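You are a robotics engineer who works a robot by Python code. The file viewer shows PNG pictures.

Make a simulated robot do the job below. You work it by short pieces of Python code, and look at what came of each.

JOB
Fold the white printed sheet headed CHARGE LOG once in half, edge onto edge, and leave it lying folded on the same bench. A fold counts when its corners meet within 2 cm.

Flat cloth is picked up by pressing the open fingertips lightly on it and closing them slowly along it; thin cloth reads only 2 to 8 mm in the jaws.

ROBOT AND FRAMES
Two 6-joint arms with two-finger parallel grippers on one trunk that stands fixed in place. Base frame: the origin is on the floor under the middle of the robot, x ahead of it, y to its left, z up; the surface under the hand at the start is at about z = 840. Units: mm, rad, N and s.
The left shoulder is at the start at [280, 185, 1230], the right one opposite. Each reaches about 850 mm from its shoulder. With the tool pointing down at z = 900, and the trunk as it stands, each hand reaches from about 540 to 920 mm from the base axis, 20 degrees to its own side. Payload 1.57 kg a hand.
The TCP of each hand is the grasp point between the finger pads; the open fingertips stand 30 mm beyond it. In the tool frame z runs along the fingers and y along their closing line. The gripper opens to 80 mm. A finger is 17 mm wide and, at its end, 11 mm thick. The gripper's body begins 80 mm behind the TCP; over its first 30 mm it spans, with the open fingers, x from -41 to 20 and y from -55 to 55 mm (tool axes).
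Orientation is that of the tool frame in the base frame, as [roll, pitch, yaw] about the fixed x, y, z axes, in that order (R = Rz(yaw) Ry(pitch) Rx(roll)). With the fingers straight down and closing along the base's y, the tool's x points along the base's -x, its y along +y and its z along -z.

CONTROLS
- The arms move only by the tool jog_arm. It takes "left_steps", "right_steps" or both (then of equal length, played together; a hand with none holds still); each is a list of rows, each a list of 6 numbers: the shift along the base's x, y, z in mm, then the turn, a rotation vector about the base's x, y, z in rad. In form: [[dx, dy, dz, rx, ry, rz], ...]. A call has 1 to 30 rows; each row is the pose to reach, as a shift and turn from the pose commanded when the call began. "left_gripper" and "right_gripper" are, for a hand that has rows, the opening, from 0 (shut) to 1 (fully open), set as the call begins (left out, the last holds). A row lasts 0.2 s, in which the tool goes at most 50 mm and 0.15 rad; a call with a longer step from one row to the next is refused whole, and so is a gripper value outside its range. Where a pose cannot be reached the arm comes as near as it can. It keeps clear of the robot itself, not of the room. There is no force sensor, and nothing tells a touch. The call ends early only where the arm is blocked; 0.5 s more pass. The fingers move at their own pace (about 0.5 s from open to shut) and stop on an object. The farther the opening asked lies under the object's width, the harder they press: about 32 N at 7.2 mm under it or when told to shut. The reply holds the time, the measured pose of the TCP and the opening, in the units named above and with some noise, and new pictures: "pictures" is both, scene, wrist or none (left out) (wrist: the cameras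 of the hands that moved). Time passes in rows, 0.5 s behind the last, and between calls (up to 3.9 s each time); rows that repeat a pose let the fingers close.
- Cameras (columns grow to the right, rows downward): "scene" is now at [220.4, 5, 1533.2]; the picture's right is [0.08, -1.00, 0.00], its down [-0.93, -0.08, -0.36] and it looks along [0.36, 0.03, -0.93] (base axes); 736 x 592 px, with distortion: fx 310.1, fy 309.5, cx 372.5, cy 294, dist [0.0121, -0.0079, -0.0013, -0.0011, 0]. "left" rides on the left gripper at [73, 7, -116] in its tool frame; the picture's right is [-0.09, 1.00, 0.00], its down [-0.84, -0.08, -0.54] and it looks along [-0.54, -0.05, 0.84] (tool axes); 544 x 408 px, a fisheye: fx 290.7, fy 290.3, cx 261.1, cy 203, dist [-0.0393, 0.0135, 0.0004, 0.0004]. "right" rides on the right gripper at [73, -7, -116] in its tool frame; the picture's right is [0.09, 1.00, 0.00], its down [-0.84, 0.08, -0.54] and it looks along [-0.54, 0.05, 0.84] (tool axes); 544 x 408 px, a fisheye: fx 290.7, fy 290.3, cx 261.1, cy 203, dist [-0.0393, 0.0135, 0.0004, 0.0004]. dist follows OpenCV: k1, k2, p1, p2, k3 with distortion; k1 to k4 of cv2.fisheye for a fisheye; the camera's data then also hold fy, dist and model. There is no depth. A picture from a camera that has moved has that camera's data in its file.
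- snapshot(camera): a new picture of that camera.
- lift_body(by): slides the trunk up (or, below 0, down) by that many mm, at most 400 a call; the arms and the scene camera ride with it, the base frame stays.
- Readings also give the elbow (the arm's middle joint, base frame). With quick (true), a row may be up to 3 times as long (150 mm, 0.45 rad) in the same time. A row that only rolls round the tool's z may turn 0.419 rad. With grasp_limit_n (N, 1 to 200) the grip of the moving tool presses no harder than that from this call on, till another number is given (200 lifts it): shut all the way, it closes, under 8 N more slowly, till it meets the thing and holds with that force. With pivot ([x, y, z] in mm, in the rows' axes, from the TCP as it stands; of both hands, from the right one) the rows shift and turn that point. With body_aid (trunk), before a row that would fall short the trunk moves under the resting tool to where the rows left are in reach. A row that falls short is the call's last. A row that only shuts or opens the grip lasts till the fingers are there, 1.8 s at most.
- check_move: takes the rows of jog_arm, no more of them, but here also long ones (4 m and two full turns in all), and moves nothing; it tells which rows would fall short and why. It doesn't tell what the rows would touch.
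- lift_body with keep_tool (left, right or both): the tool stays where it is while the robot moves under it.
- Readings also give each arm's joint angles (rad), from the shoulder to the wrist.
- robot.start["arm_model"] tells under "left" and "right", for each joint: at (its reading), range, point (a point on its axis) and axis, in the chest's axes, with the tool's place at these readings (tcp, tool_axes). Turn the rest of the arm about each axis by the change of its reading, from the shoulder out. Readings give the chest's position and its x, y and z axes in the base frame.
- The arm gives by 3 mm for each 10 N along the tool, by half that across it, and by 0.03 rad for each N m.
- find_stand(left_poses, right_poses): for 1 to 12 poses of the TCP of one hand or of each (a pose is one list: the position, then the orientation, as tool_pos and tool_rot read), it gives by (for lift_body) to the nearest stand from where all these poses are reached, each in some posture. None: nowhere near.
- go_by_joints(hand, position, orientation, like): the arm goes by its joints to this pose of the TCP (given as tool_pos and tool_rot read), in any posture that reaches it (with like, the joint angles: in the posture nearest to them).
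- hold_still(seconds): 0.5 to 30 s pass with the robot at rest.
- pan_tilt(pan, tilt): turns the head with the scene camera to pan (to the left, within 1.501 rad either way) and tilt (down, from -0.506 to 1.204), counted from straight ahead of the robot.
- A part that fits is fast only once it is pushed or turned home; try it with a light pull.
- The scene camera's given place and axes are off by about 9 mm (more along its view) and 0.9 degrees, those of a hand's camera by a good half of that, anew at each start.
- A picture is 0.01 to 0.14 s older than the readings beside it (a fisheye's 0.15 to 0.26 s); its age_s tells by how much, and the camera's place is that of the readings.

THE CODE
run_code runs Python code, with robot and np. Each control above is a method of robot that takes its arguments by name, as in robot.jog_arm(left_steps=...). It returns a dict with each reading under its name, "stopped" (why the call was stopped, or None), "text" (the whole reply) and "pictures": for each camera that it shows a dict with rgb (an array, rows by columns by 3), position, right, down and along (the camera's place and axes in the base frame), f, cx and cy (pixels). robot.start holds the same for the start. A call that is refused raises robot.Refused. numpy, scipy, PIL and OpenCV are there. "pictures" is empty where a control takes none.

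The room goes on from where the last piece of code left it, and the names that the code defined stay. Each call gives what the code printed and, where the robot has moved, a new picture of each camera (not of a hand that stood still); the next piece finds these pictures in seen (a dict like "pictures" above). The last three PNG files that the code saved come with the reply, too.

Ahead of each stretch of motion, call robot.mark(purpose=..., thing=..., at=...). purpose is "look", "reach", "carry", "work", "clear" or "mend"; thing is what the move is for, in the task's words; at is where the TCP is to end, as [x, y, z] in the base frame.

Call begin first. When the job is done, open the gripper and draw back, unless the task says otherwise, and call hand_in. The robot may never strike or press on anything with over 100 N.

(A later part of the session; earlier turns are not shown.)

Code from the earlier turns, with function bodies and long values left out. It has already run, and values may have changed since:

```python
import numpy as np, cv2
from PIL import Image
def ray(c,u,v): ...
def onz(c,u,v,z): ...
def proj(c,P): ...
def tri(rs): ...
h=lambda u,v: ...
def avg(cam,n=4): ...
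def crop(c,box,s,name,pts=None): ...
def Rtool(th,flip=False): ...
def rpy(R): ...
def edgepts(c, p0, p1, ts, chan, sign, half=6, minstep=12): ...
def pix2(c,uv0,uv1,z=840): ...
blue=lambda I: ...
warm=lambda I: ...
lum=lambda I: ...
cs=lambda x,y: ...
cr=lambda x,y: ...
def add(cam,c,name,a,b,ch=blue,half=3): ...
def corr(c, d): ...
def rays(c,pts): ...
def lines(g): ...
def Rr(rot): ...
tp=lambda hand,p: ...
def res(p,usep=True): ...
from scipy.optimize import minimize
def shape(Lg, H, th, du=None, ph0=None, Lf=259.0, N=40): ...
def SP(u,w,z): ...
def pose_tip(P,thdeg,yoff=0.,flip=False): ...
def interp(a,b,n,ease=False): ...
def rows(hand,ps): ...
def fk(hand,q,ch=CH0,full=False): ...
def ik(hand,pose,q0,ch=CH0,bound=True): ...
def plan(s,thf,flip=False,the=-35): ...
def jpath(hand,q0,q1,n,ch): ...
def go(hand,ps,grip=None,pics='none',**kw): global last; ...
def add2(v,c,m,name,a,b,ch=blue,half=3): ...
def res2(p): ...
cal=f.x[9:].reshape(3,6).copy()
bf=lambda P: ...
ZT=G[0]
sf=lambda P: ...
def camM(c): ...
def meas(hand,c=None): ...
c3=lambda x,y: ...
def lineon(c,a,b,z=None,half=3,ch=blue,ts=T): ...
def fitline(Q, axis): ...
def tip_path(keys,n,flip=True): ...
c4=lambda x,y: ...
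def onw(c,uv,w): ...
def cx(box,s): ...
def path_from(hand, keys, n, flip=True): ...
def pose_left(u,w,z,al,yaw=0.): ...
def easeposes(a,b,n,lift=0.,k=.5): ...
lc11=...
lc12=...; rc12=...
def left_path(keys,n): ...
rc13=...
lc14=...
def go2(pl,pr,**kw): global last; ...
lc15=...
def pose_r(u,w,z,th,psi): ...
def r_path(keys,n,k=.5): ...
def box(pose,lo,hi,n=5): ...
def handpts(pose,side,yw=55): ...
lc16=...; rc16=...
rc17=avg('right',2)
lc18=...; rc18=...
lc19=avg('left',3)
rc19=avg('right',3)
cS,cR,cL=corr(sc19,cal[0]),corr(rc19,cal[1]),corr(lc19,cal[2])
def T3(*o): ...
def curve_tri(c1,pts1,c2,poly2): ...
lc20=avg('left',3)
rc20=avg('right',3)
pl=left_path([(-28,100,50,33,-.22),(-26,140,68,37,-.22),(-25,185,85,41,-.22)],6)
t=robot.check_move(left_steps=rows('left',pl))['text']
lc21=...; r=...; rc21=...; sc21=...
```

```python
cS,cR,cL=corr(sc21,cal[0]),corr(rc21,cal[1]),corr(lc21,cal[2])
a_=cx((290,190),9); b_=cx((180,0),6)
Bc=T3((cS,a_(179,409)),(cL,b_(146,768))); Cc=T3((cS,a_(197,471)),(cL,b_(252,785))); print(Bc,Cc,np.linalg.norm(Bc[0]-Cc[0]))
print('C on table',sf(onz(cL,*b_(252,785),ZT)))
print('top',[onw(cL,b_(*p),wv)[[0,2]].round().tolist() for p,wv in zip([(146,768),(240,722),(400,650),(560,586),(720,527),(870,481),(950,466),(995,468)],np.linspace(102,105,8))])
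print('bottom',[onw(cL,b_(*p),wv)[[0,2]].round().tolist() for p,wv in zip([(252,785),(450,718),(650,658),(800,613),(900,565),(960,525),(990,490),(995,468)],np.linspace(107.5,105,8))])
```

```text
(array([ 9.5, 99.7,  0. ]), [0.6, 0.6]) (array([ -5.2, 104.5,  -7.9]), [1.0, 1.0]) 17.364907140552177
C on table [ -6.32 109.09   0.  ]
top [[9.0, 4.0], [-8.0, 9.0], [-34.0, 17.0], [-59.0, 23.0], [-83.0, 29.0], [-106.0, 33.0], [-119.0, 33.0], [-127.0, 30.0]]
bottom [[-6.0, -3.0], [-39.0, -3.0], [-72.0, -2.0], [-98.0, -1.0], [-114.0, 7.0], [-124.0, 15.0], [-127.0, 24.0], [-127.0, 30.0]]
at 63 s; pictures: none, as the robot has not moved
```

```python
def free_shape(Lg,c0,off=None,ic=28,N=56,ph0=None):
    # starts at the bottom's far edge (0,0) heading -u; crease rest angle c0 at node ic; top edge held at u=off (None: free)
    ds=279.4/N; B=Lg**3; rest=np.zeros(N-1); rest[ic-1]=-c0
    fl=np.where(np.arange(1,N+1)>ic+8,3.,0.)
    def En(ph,out=False):
        c,s=np.cos(ph),np.sin(ph); x=np.cumsum(c)*ds; z=np.cumsum(s)*ds
        d=np.diff(ph)-rest; e=.5*B/ds*np.sum(d*d); g=B/ds*(np.r_[0,d]-np.r_[d,0])
        k=40.; pen=np.minimum(z-fl,0); e+=ds*z.sum()+.5*k*ds*np.sum(pen**2); fz=ds+k*ds*pen; fx=np.zeros(N)
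        if off is not None: e+=50*(x[-1]-off)**2; fx[-1]=100*(x[-1]-off)
        g=g+ds*(c*np.cumsum(fz[::-1])[::-1]-s*np.cumsum(fx[::-1])[::-1])
        if out: return np.r_[0,x],np.r_[0,z],fx[-1],-(k*ds*pen)[ic+8:].sum()
        return e/1e4,g/1e4
    if ph0 is None: ph0=np.r_[np.full(ic-4,np.pi),np.linspace(np.pi,-.2,8),np.full(N-ic-4,-.2)]
    r=minimize(En,ph0,jac=True,method='L-BFGS-B',options=dict(maxiter=6000,ftol=1e-14,gtol=1e-8)); return r.x,En(r.x,True)
for Lg in (35,42,50):
  for c0 in (0,30,60,90,120):
    ph_,(x,z,_,Nn)=free_shape(Lg,np.radians(c0),15.)
    s=f'Lg {Lg} c0 {c0} at off15: top {z.max():.0f} end {x.min():.0f} crease z {z[28]:.0f} zend {z[-1]:.0f} | H/N:'
    for off in (20,15,10,5,0):
        _,(x,z,fx,Nn)=free_shape(Lg,np.radians(c0),off,ph0=ph_); s+=f' {off}:{fx:.1f}/{Nn:.0f}'
    print(s)
```

```text
Lg 35 c0 0 at off15: top 32 end -121 crease z 26 zend 3 | H/N: 20:-1.6/60 15:-1.4/58 10:-1.6/55 5:-1.4/53 0:-1.6/50
Lg 35 c0 30 at off15: top 28 end -122 crease z 25 zend 3 | H/N: 20:-22.1/61 15:-20.3/59 10:-17.2/58 5:-13.3/56 0:-7.0/55
Lg 35 c0 60 at off15: top 26 end -123 crease z 25 zend 3 | H/N: 20:-49.5/61 15:-48.3/60 10:-43.4/60 5:-31.8/61 0:-12.6/61
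Lg 35 c0 90 at off15: top 27 end -122 crease z 27 zend 3 | H/N: 20:-79.0/59 15:-83.9/59 10:-83.8/61 5:-67.6/65 0:-18.3/69
Lg 35 c0 120 at off15: top 29 end -121 crease z 29 zend 3 | H/N: 20:-107.7/55 15:-121.2/56 10:-135.6/60 5:-132.1/69 0:-18.4/79
Lg 42 c0 0 at off15: top 38 end -118 crease z 30 zend 3 | H/N: 20:-1.8/42 15:-2.1/40 10:-2.9/38 5:-3.6/36 0:-4.1/34
Lg 42 c0 30 at off15: top 33 end -120 crease z 29 zend 3 | H/N: 20:-25.2/43 15:-22.5/42 10:-19.2/40 5:-14.5/39 0:-8.5/38
Lg 42 c0 60 at off15: top 29 end -122 crease z 28 zend 3 | H/N: 20:-58.7/43 15:-55.8/43 10:-48.6/43 5:-35.1/44 0:-15.3/44
Lg 42 c0 90 at off15: top 29 end -122 crease z 29 zend 3 | H/N: 20:-99.3/41 15:-102.3/43 10:-97.8/45 5:-74.6/50 0:-21.8/54
Lg 42 c0 120 at off15: top 31 end -122 crease z 31 zend 3 | H/N: 20:-139.6/37 15:-154.2/39 10:-167.4/44 5:-152.2/56 0:-22.4/66
Lg 50 c0 0 at off15: top 48 end -114 crease z 36 zend 3 | H/N: 20:-6.8/28 15:-6.5/27 10:-6.6/25 5:-6.3/23 0:-6.2/21
Lg 50 c0 30 at off15: top 40 end -118 crease z 33 zend 3 | H/N: 20:-30.1/28 15:-27.9/27 10:-24.1/26 5:-20.0/25 0:-15.0/24
Lg 50 c0 60 at off15: top 34 end -121 crease z 31 zend 3 | H/N: 20:-68.2/27 15:-63.6/27 10:-54.7/28 5:-40.4/28 0:-21.9/30
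Lg 50 c0 90 at off15: top 31 end -122 crease z 31 zend 3 | H/N: 20:-121.3/24 15:-121.2/26 10:-111.3/28 5:-81.2/33 0:-26.4/37
Lg 50 c0 120 at off15: top 33 end -122 crease z 33 zend 3 | H/N: 20:-176.6/19 15:-191.3/22 10:-201.0/28 5:-170.4/40 0:-26.8/51
at 63 s; pictures: none, as the robot has not moved
```

```python
for n,c in (('lc11',lc11),('lc12',lc12),('lc14',lc14),('lc15',lc15),('lc16',lc16),('lc18',lc18)):
    p,R=meas('left',c); print(n,sf(p+R@[-8.5,-15,30]),sf(p+R@[-8.5,15,30]))
for n,c in (('rc12',rc12),('rc13',rc13),('rc16',rc16),('rc17',rc17),('rc18',rc18)):
    p,R=meas('right',c); print(n,sf(p+R@[0,0,30]))
c=corr(rc18,cal[1]); print('right profile in 2nd press',[onw(c,h(*p),-112)[[0,2]].round().tolist() for p in [(49,285),(56,330),(72,380),(100,425),(130,475),(161,538)]])
print('fold in 2nd press',sf(onz(c,*h(719,319),ZT)))
crop(rc21,(190,230,340,300),8,'a.png'); crop(rc18,(10,130,230,300),6,'b.png')
```

```text
lc11 [-35.37  95.07   0.31] [-65.37  95.05   0.17]
lc12 [-36.29  95.15  -0.63] [-66.29  95.14  -0.79]
lc14 [-33.66  62.76   5.15] [-63.52  65.62   4.63]
lc15 [-34.95  60.21   2.46] [-64.8   63.21   2.42]
lc16 [-34.96  60.27   2.37] [-64.81  63.25   2.32]
lc18 [-35.13  60.31   2.28] [-64.98  63.3    2.21]
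rc12 [-31.81   3.11  11.61]
rc13 [-32.51   3.78  11.97]
rc16 [-135.94  -56.51    1.69]
rc17 [-135.99  -56.44    1.62]
rc18 [-131.42   53.2     3.32]
right profile in 2nd press [[-143.0, 2.0], [-127.0, 6.0], [-106.0, 8.0], [-79.0, 5.0], [-47.0, 2.0], [-3.0, 5.0]]
fold in 2nd press [-142.16  106.66    0.  ]
at 63 s; pictures: a.png, b.png
```

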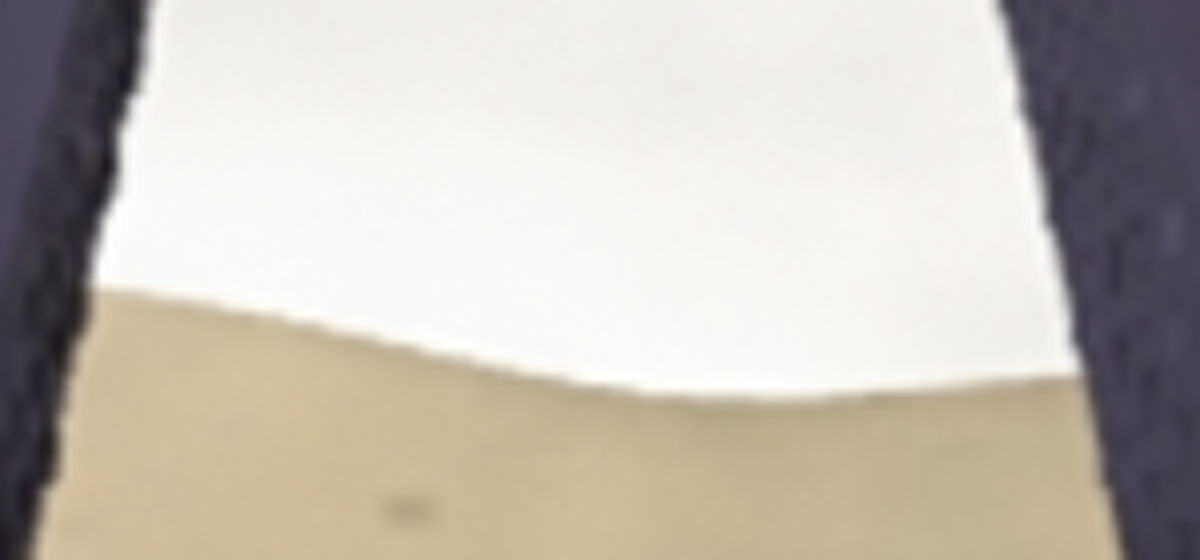

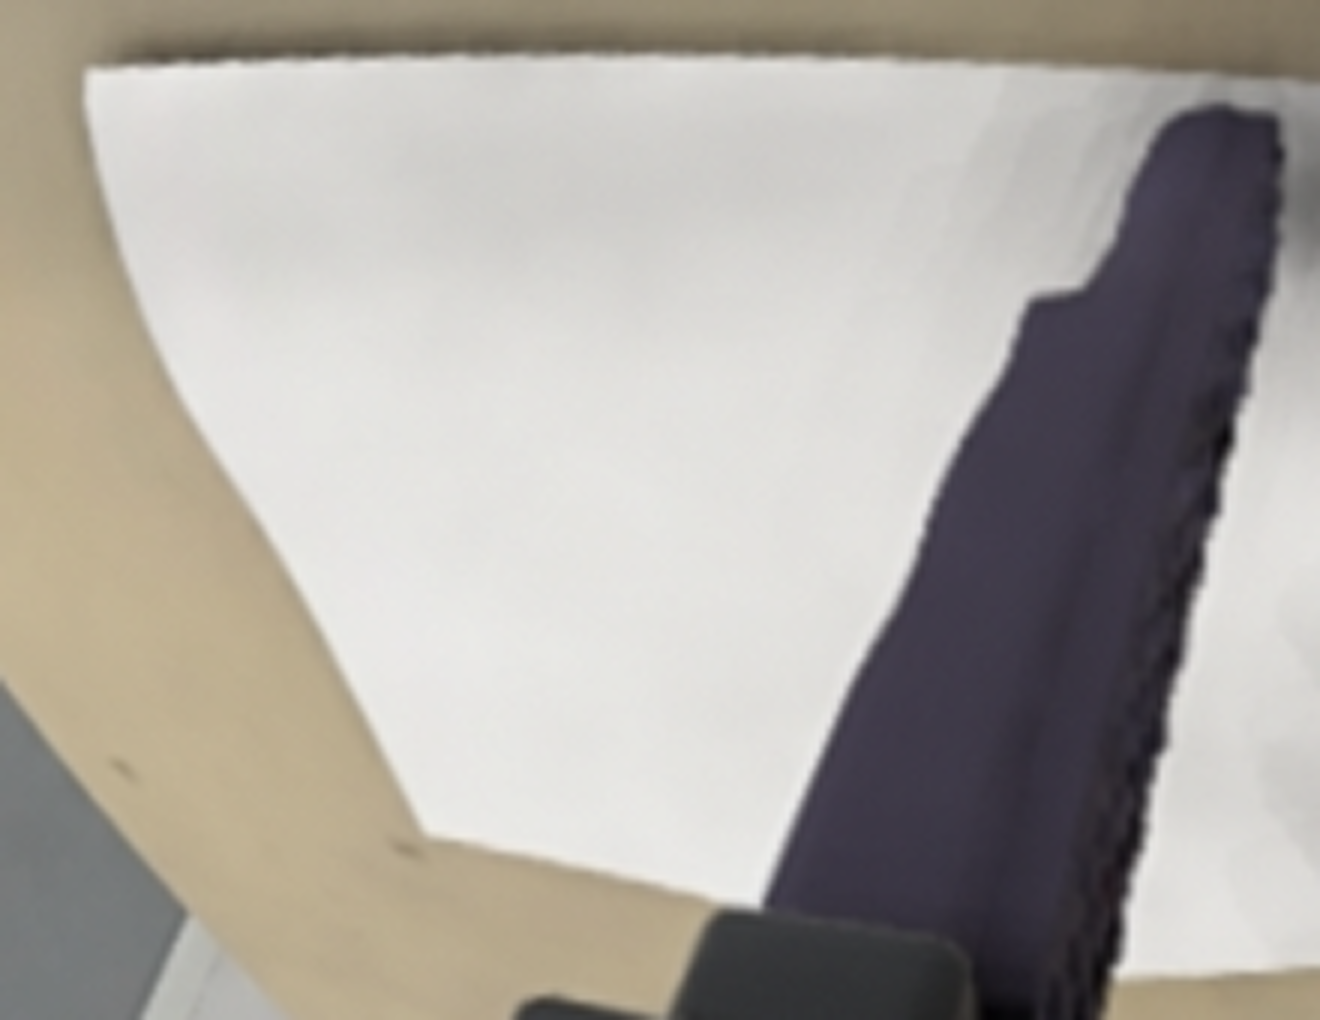

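```python
ps=r_path([(-137,-35,58,0,-90),(-122,-12,48,0,-90),(-116,-4,37,0,-90)],4,.3)+[pose_r(u,-3,z,0,-90) for u,z in((-119,31),(-125,25),(-130,18),(-133,11),(-134.5,5),(-135,0),(-135,-3),(-135,-5.5))]
t=robot.check_move(right_steps=rows('right',ps))['text']; print(t)
if 'every row' in t:
    robot.mark(purpose="mend",thing="press the sprung crease of the CHARGE LOG sheet flat",at=[float(x) for x in ps[-1][0]])
    r=go('right',ps,grip=1.0)
    robot.hold_still(seconds=3)
    lc22=avg('left',2); sc22=avg('scene',2); rc22=avg('right',2)
    crop(lc22,(180,0,400,160),6,'a.png'); crop(rc22,(0,0,544,408),2,'b.png'); crop(sc22,(290,190,430,290),9,'c.png')
```

```text
every row is in reach
stopped None t 65.4 pos [559.8  17.4 871.6] err [-0.09  0.37  6.21] roterr [ 0.3  -1.04 -0.98] open 79.7 q [-0.63  0.9   0.    2.14 -0.    0.1  -0.04]
time: 65.4
left_tool_pos: [520.2, 245.0, 954.8]
left_tool_rot: [3.141, -0.714, -1.117]
left_opening: 80.2
left_joint angles: [0.827, 0.768, 0.0, 2.47, 1.306, 0.686, -0.141]
left_elbow: [450.5, 370.5, 1415.8]
right_tool_pos: [559.8, 17.4, 871.6]
right_tool_rot: [3.142, 0.001, -2.472]
right_opening: 79.7
right_joint angles: [-0.627, 0.899, 0.0, 2.136, -0.002, 0.105, -0.04]
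right_elbow: [506.7, -20.5, 1381.6]
right joints allow a turn about the tool's z of: [3.142, -2.967]
trunk travel left (down, up): [-800.0, 190.0]
chest position: [278.6, -0.7, 1204.4]
chest axes: [[1.0, -0.0001, 0.0005], [0.0001, 1.0, 0.0], [-0.0005, 0.0, 1.0]]
head pan, tilt: [0.084, 1.201]
at 68 s; pictures: scene, right, a.png, b.png, c.png
```

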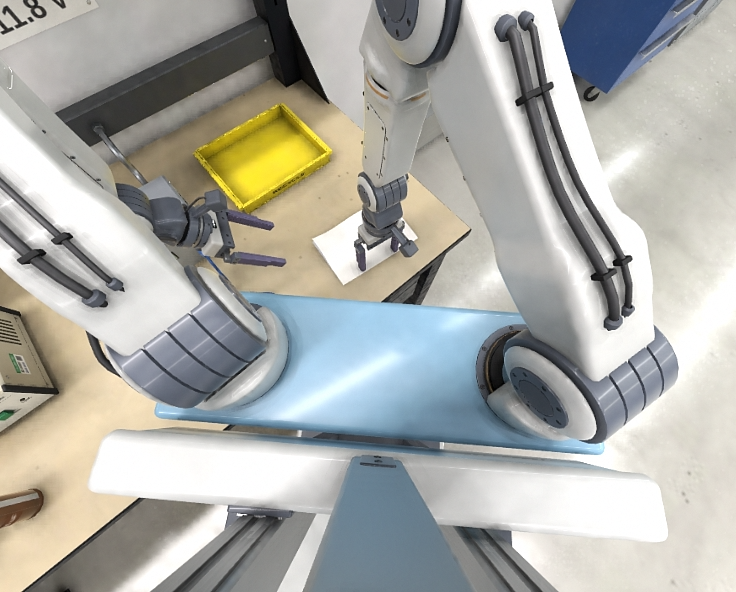

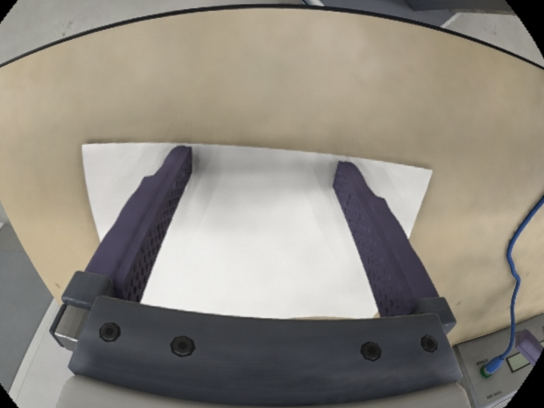

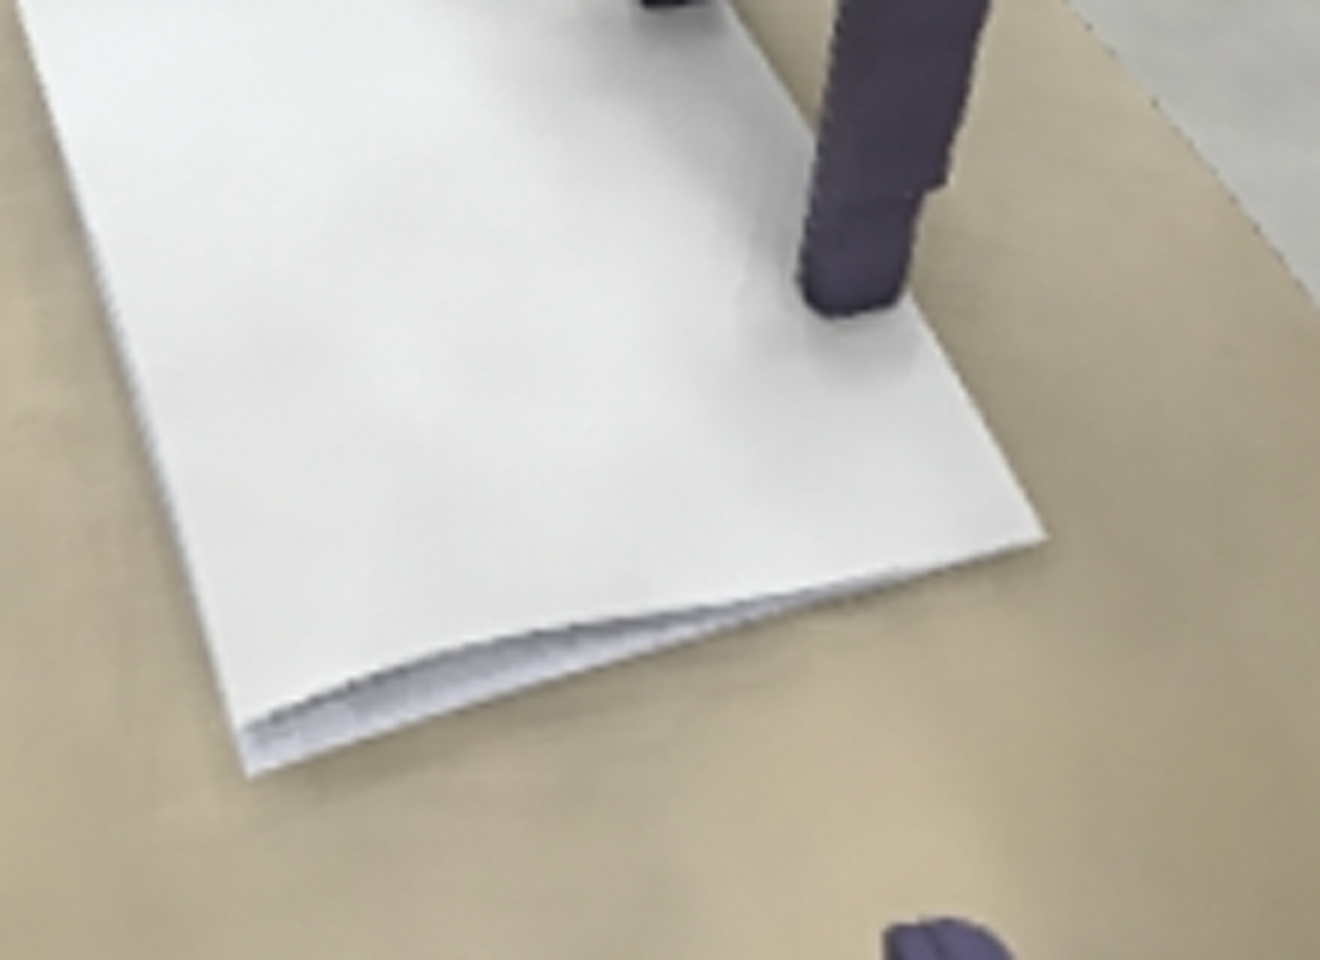

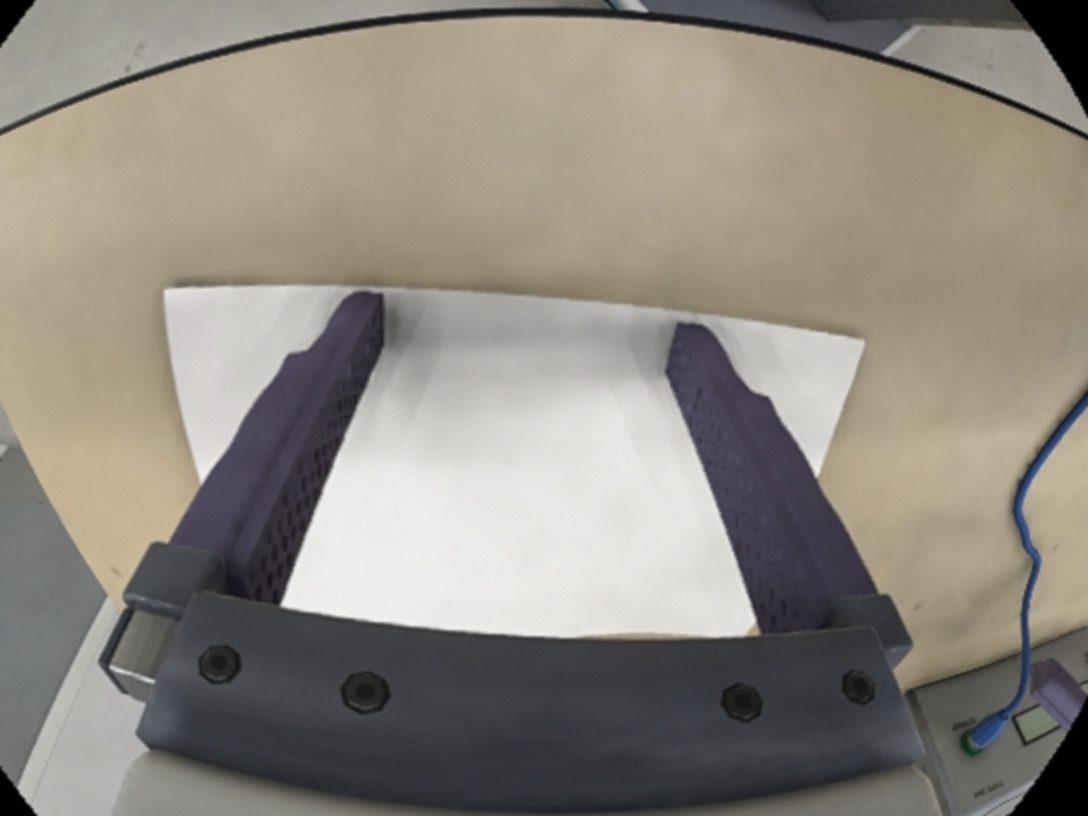

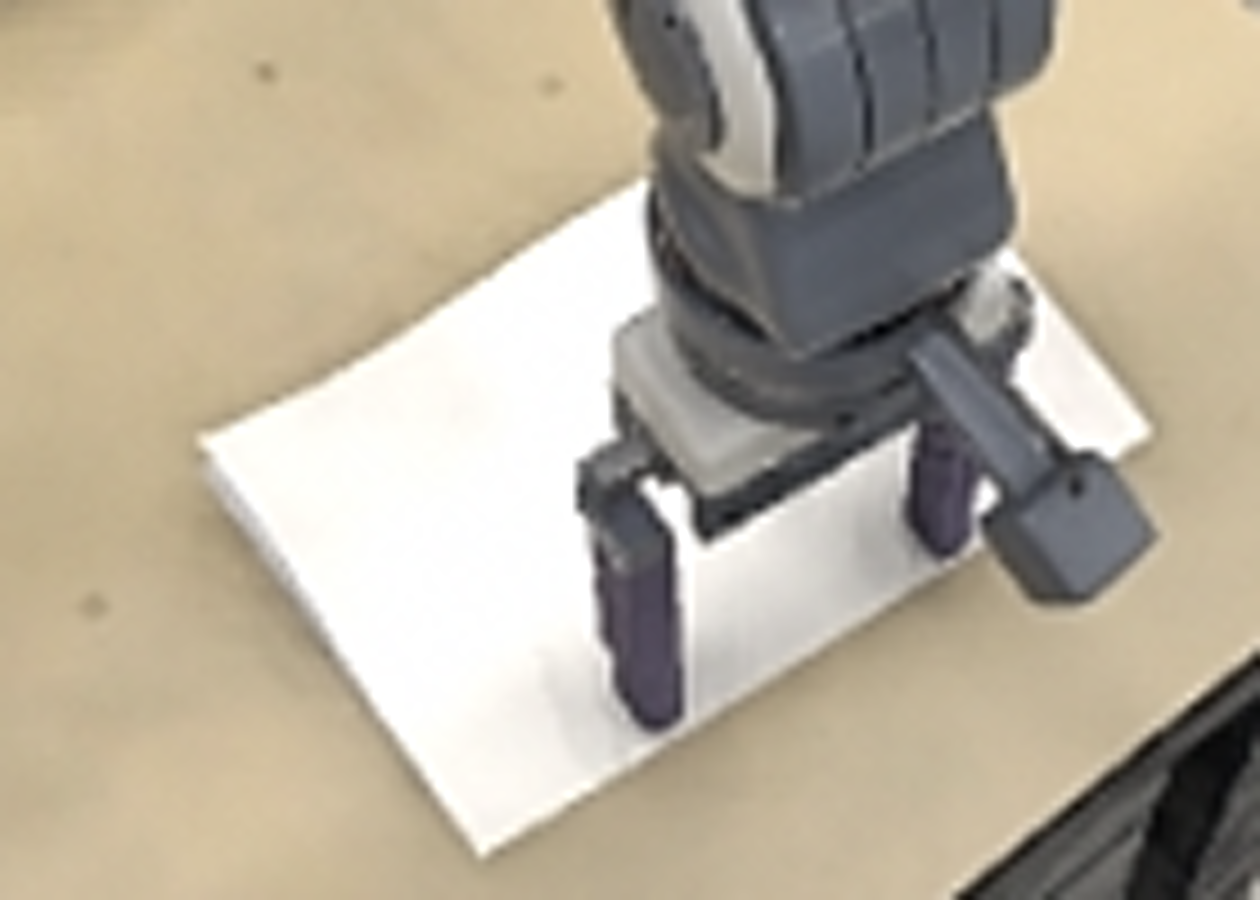

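```python
ps=[pose_r(-135,-3,z,0,-90) for z in (-3,-1,.5,2,3.5,5,7,9,11)]
robot.mark(purpose="clear",thing="crease of the folded CHARGE LOG sheet",at=[float(x) for x in ps[-1][0]])
r=go('right',ps)
robot.snapshot(camera='scene')
lc23=avg('left',2); sc23=avg('scene',2); rc23=avg('right',2)
crop(lc23,(180,0,400,160),6,'a.png'); crop(rc23,(0,0,544,408),2,'b.png'); crop(sc23,(290,190,430,290),9,'c.png')
```

```text
stopped None t 70.6 pos [559.   17.5 881.9] err [-0.89  0.47  0.01] roterr [-0.46 -0.37 -2.98] open 79.7 q [-0.63  0.86  0.    2.15 -0.    0.13 -0.04]
at 71 s; pictures: scene, right, a.png, b.png, c.png
```

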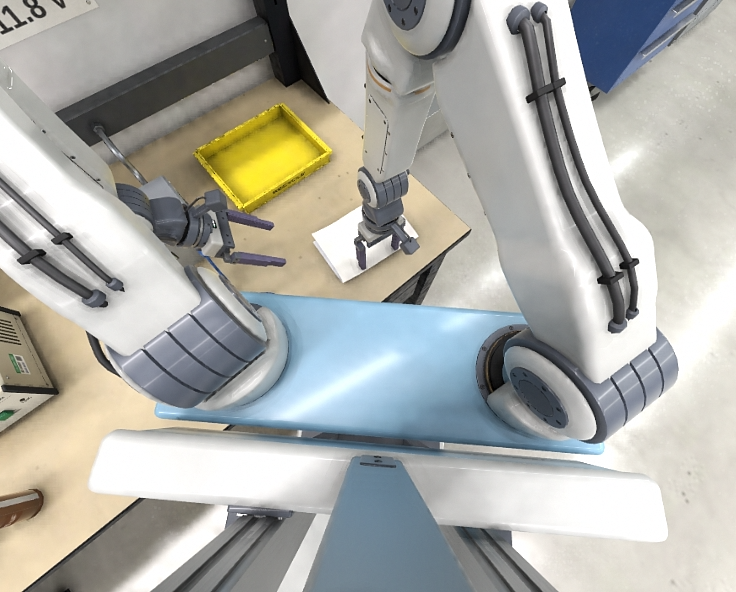

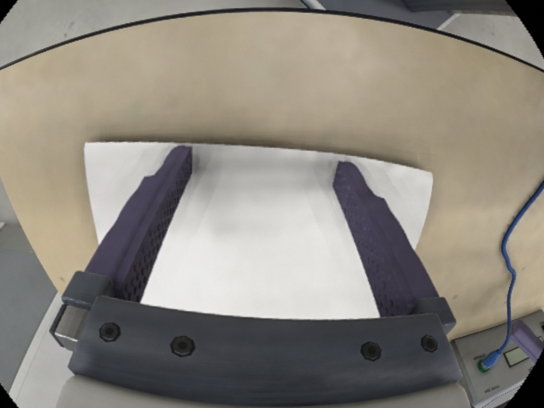

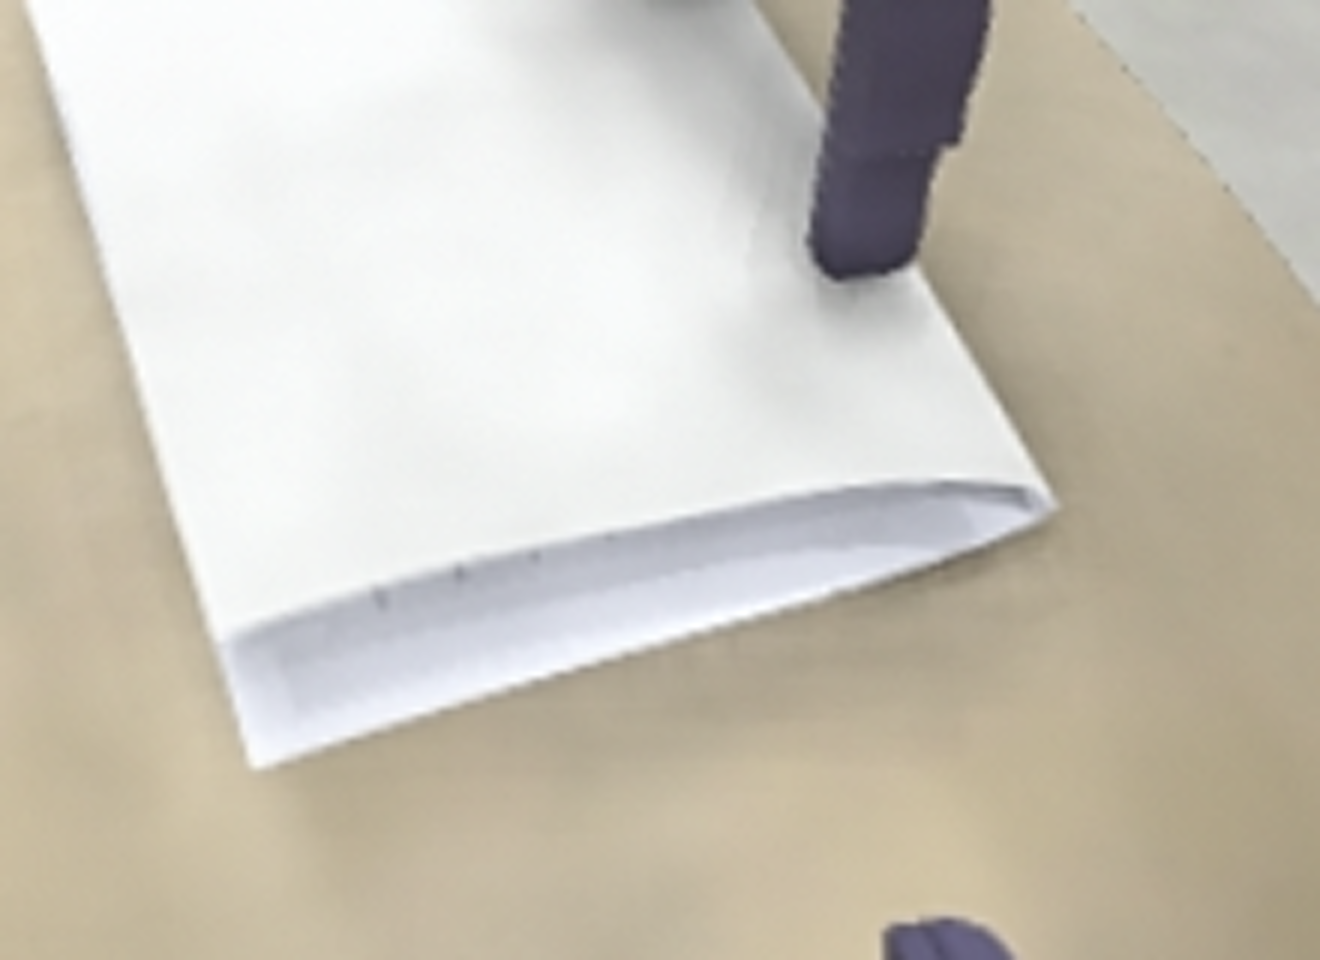

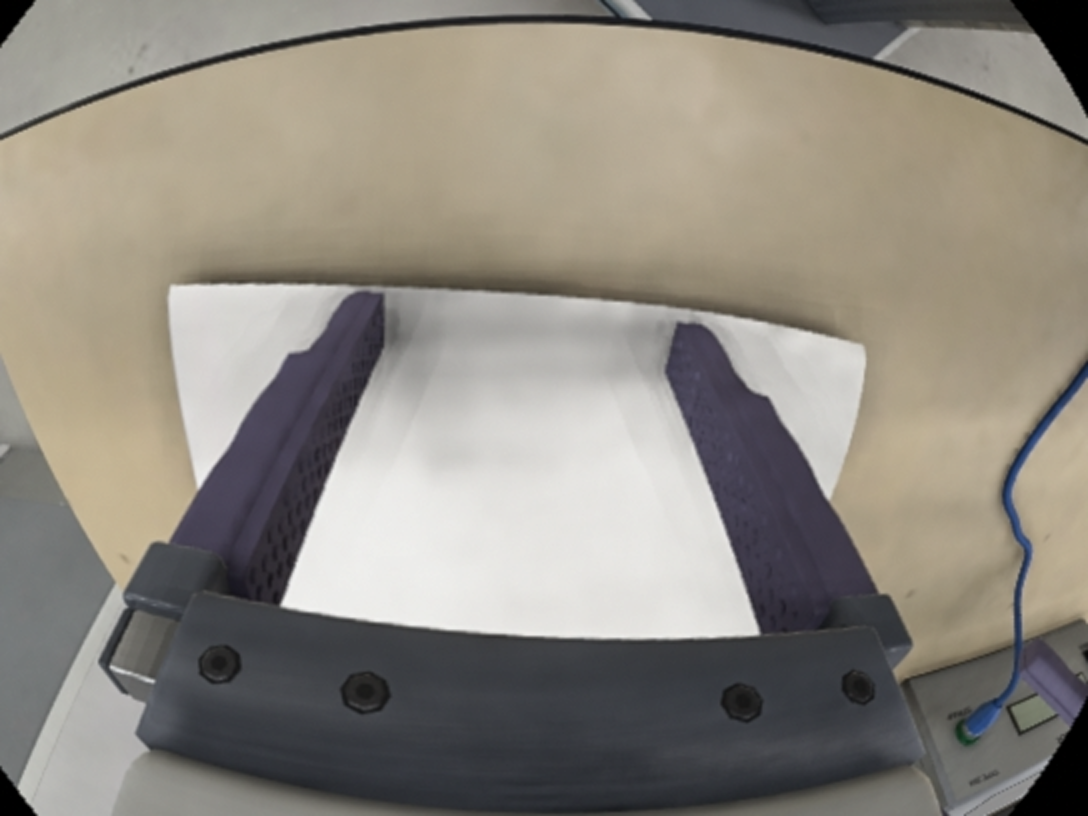

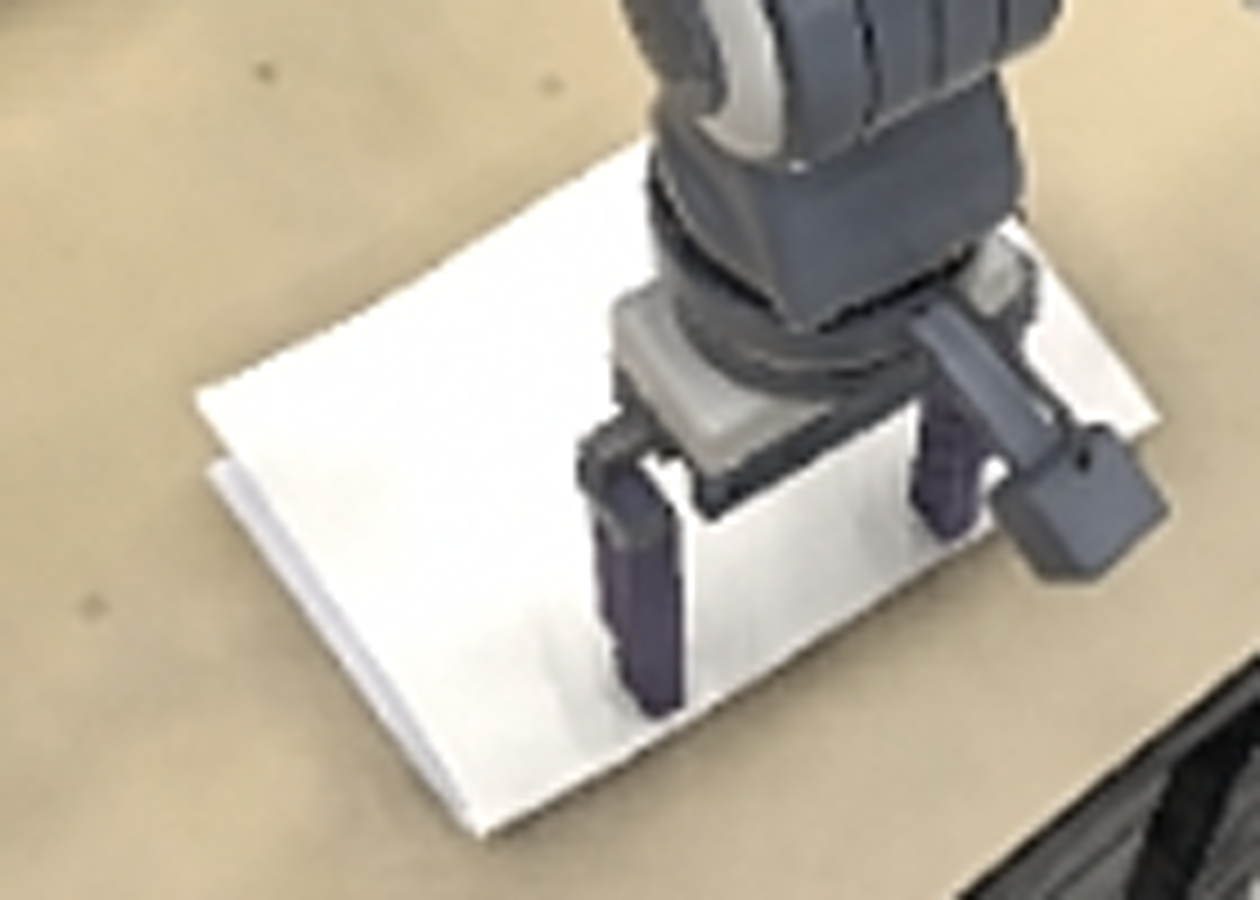

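```python
lc24=avg('left',3); sc24=avg('scene',3)
print('change',np.abs(lc24['rgb'].astype(float)-lc23['rgb'])[60:140,200:380].mean())
cS,cR,cL=corr(sc23,cal[0]),corr(rc23,cal[1]),corr(lc23,cal[2])
print('B',T3((cS,a_(193,394)),(cL,b_(222,643))),'C',T3((cS,a_(203,472)),(cL,b_(253,770))),sf(onz(cL,*b_(253,770),ZT)),'fold',T3((cS,a_(483,838)),(cL,b_(1060,508)),(cR,h(864,347))))
print('top',[onw(cL,b_(*p),wv)[[0,2]].round().tolist() for p,wv in zip([(222,643),(330,598),(460,565),(620,531),(780,497),(900,480),(970,481),(1025,491),(1060,508)],np.linspace(104,106,9))])
print('top by R',[onw(cR,h(*p),105)[[0,2]].round().tolist() for p in [(864,347),(864,375),(857,415),(845,460),(832,497)]])
print('bottom',[onw(cL,b_(*p),107)[[0,2]].round().tolist() for p in [(253,770),(450,708),(650,648),(850,590),(950,555),(1020,527),(1060,508)]])
cS,cL=corr(sc22,cal[0]),corr(lc22,cal[2])
print('pressed: B',T3((cS,a_(197,437)),(cL,b_(243,733))),'C',sf(onz(cL,*b_(248,777),ZT)))
print('top',[onw(cL,b_(*p),105.5)[[0,2]].round().tolist() for p in [(243,733),(330,688),(450,648),(600,619),(750,597),(900,569),(1049,540)]])
```

```text
change 2.8691435185185186
B (array([ -9.5, 100. ,  32.5]), [1.3, 1.3]) C (array([ -6.2, 103.1,  -7.3]), [0.4, 0.4]) [ -7.01 106.88   0.  ] fold (array([-144.5,  102.6,   10.8]), [2.9, 1.9, 1.7])
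top [[-11.0, 37.0], [-27.0, 41.0], [-45.0, 39.0], [-68.0, 37.0], [-92.0, 35.0], [-111.0, 33.0], [-123.0, 28.0], [-134.0, 22.0], [-142.0, 14.0]]
top by R [[-144.0, 11.0], [-136.0, 16.0], [-124.0, 21.0], [-108.0, 25.0], [-94.0, 27.0]]
bottom [[-7.0, 0.0], [-39.0, 0.0], [-72.0, 1.0], [-106.0, 3.0], [-123.0, 8.0], [-134.0, 12.0], [-141.0, 16.0]]
pressed: B (array([ -7. , 102.7,   8.9]), [2.0, 2.0]) C [ -6.22 107.96   0.  ]
top [[-8.0, 11.0], [-23.0, 16.0], [-42.0, 17.0], [-65.0, 13.0], [-89.0, 6.0], [-116.0, 3.0], [-144.0, 1.0]]
at 71 s; pictures: none, as the robot has not moved
```

```python
ps=[pose_r(-135+u,-3,z,0,-90) for u,z in ((0,13.5),(.3,16),(.8,18.5),(1.5,21),(2.3,23.5),(3,26),(3.7,29),(4,32),(4,36),(4,42),(4,48))]
robot.mark(purpose="clear",thing="crease of the folded CHARGE LOG sheet",at=[float(x) for x in ps[-1][0]])
r=go('right',ps)
robot.snapshot(camera='scene')
lc25=avg('left',3); sc25=avg('scene',3); rc25=avg('right',3)
crop(lc25,(180,0,400,160),6,'a.png'); crop(rc25,(0,0,544,408),2,'b.png'); crop(sc25,(290,190,430,290),9,'c.png')
```

```text
stopped None t 73.8 pos [561.5  20.  917.6] err [-1.52  0.49 -1.29] roterr [-0.46 -0.37 -2.98] open 79.7 q [-0.63  0.75  0.    2.17 -0.    0.22 -0.04]
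at 74 s; pictures: scene, right, a.png, b.png, c.png
```

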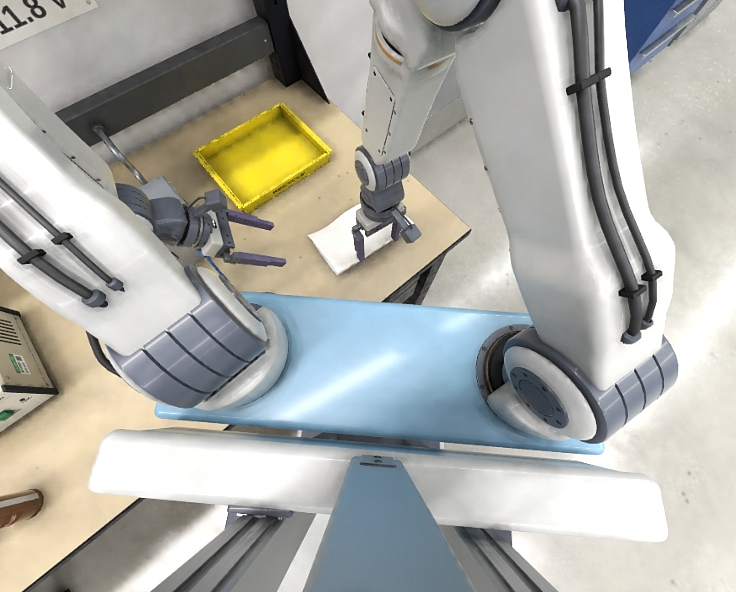

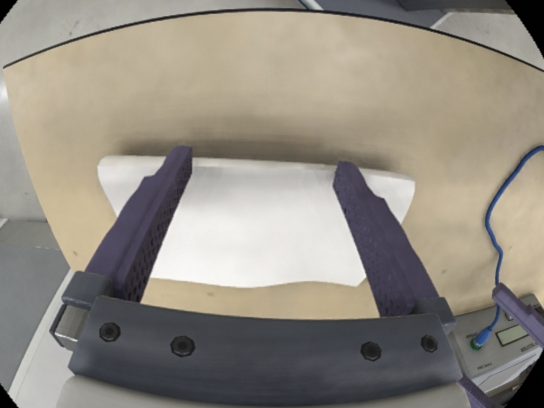

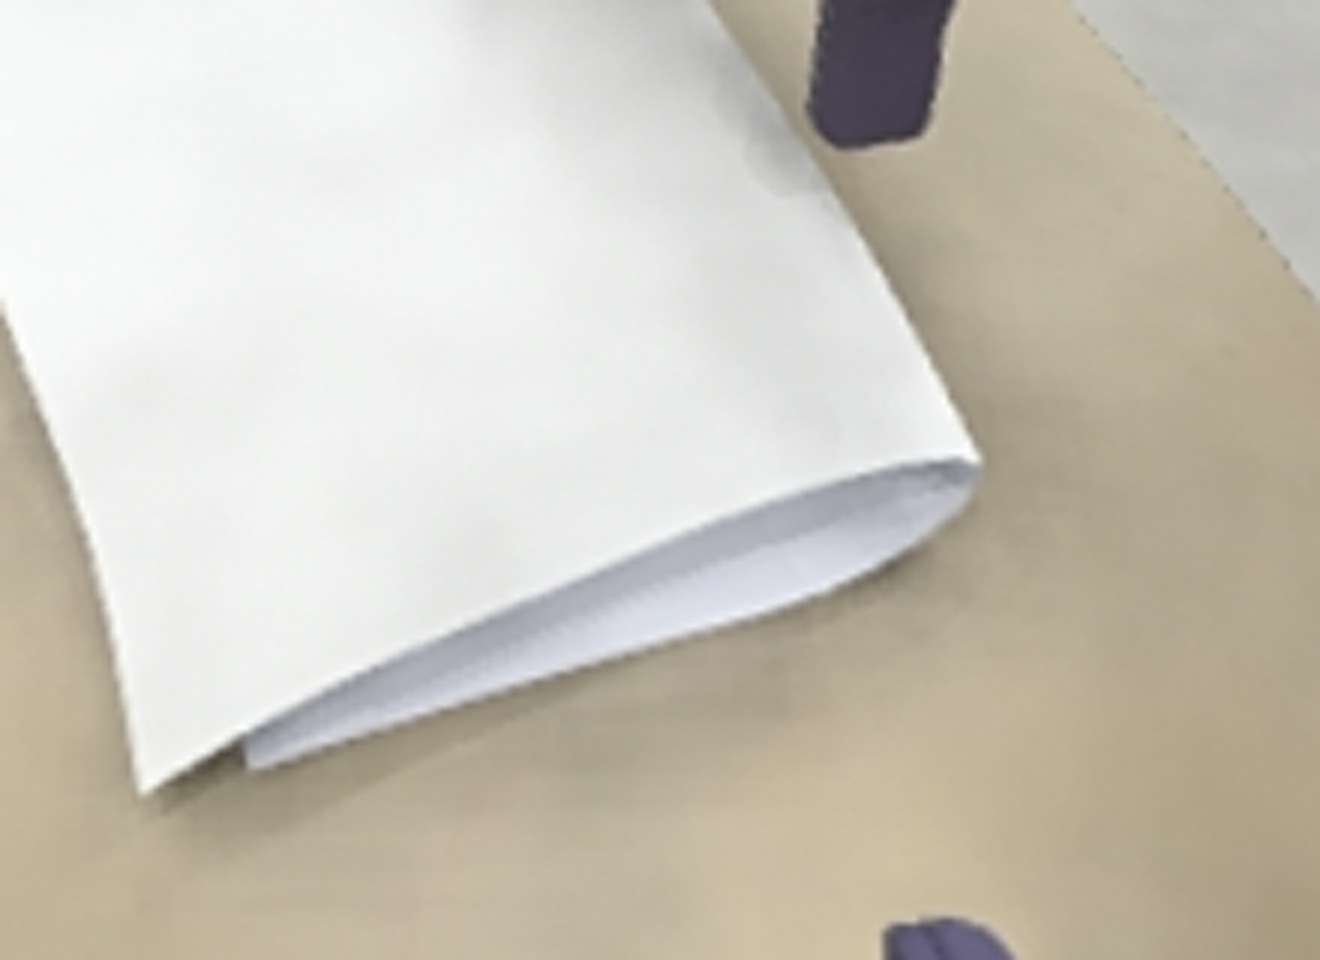

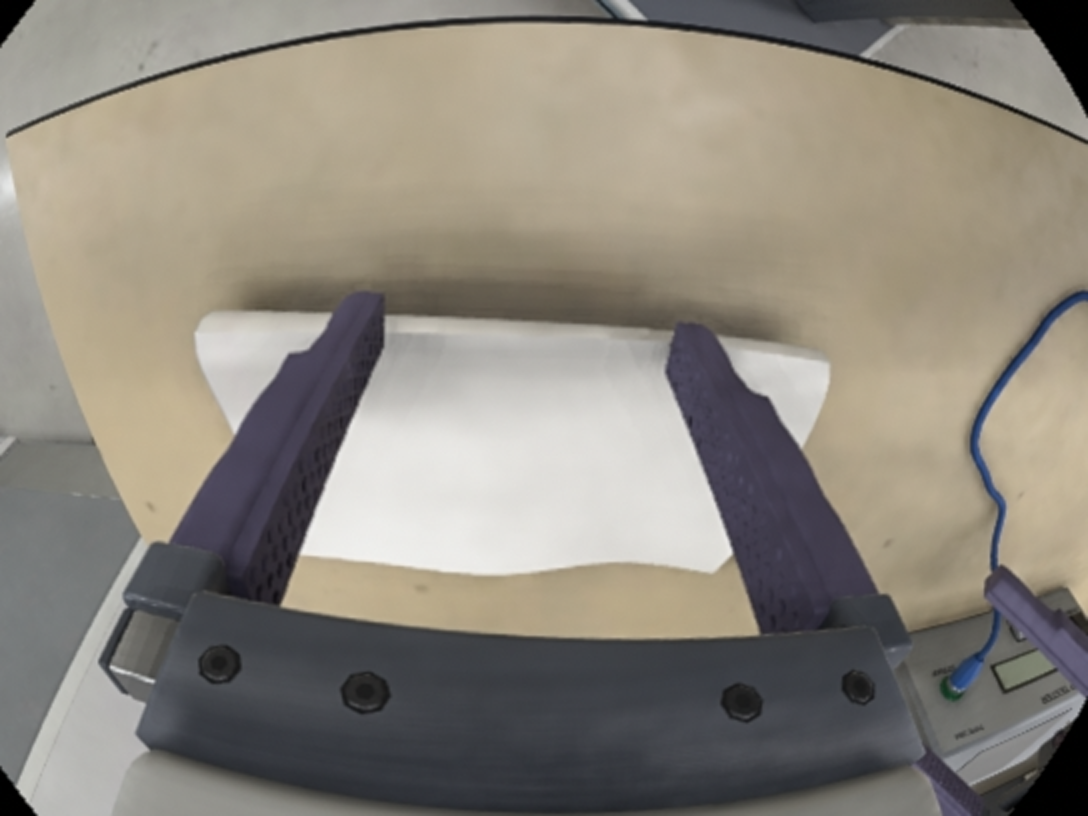

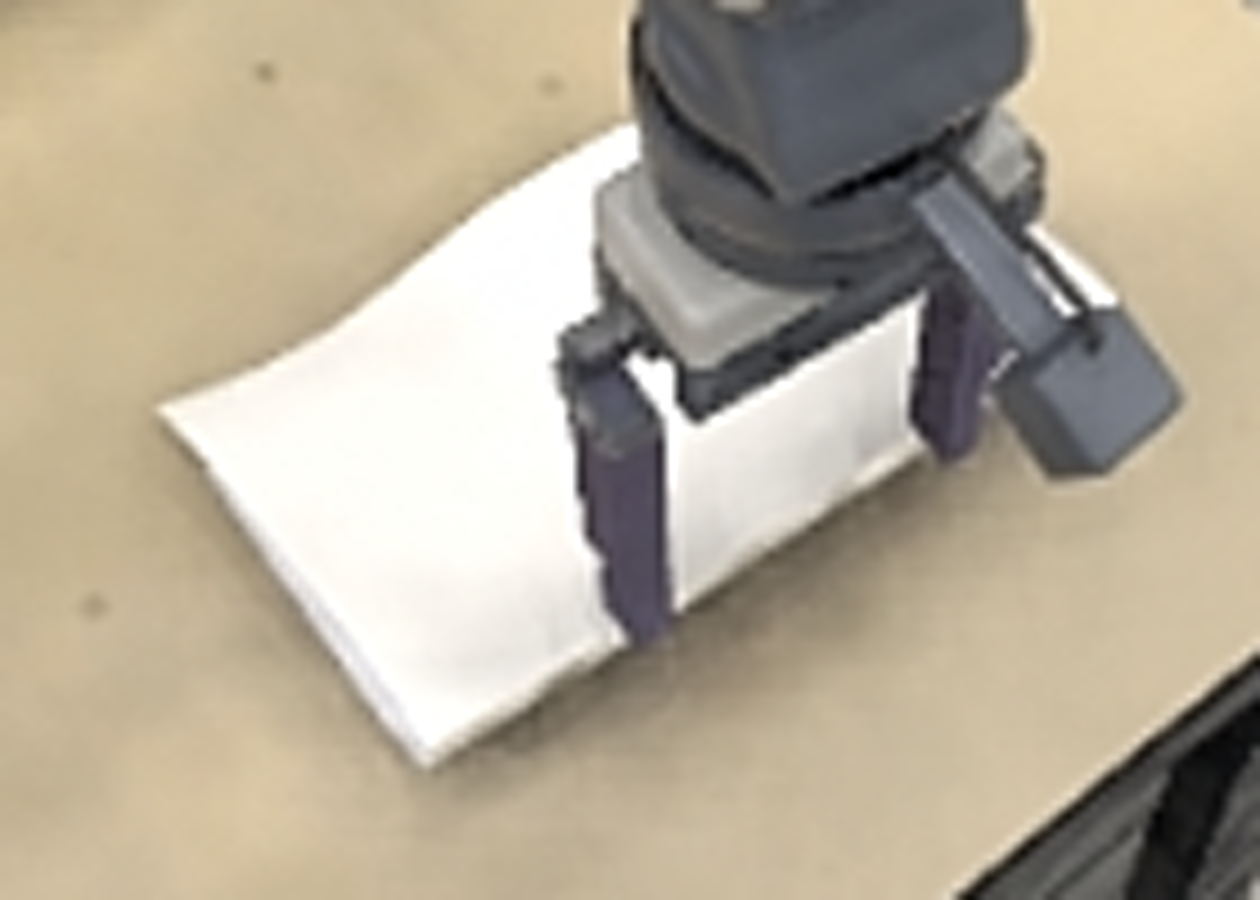

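```python
cS,cR,cL=corr(sc25,cal[0]),corr(rc25,cal[1]),corr(lc25,cal[2])
print('B',T3((cL,b_(141,797)),(cR,h(716,573))),T3((cS,a_(152,409)),(cL,b_(141,797))),'C',sf(onz(cL,*b_(249,772),ZT)))
print('crease L',T3((cL,b_(982,464)),(cR,h(829,366))))
print('top',[onw(cL,b_(*p),wv)[[0,2]].round().tolist() for p,wv in zip([(141,797),(250,733),(400,657),(560,585),(720,520),(850,474),(930,458),(965,458),(982,464)],np.linspace(107,106,9))])
print('bottom',[onw(cL,b_(*p),107)[[0,2]].round().tolist() for p in [(249,772),(450,710),(650,650),(790,607),(870,573),(930,537),(965,505),(978,483),(982,464)]])
print('R right edge',[onw(cR,h(*p),-110)[[0,2]].round().tolist() for p in [(211,312),(200,322),(195,340),(200,365),(215,395),(235,432)]])
print('R left edge',[onw(cR,h(*p),106)[[0,2]].round().tolist() for p in [(818,351),(829,366),(828,390),(818,418),(803,447),(733,553),(716,573)]])
print('head edge z=4',[sf(onz(cR,*h(*p),ZT+4)).round().tolist() for p in [(303,554),(360,561),(420,568),(490,575),(550,569),(620,562),(670,567),(716,573)]])
crop(lc25,(150,0,260,140),8,'a.png'); crop(rc25,(80,140,200,240),10,'b.png')
```

```text
B (array([ 10.6, 108.7,   8.7]), [0.9, 0.9]) (array([ 11.1, 106.4,   4. ]), [0.7, 0.7]) C [ -6.27 107.12   0.  ]
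crease L (array([-123.5,  105. ,   32.2]), [0.7, 0.7])
top [[11.0, 4.0], [-9.0, 13.0], [-34.0, 22.0], [-58.0, 29.0], [-82.0, 36.0], [-101.0, 40.0], [-114.0, 39.0], [-120.0, 37.0], [-123.0, 33.0]]
bottom [[-6.0, -0.0], [-39.0, -1.0], [-72.0, 0.0], [-96.0, 2.0], [-109.0, 8.0], [-118.0, 15.0], [-122.0, 23.0], [-123.0, 30.0], [-123.0, 35.0]]
R right edge [[-123.0, 32.0], [-123.0, 40.0], [-119.0, 45.0], [-110.0, 45.0], [-94.0, 39.0], [-72.0, 30.0]]
R left edge [[-123.0, 20.0], [-122.0, 30.0], [-115.0, 35.0], [-103.0, 36.0], [-88.0, 34.0], [-14.0, 18.0], [7.0, 12.0]]
head edge z=4 [[24.0, -104.0, 4.0], [23.0, -73.0, 4.0], [24.0, -42.0, 4.0], [24.0, -6.0, 4.0], [17.0, 23.0, 4.0], [9.0, 57.0, 4.0], [12.0, 84.0, 4.0], [17.0, 111.0, 4.0]]
at 74 s; pictures: a.png, b.png
```

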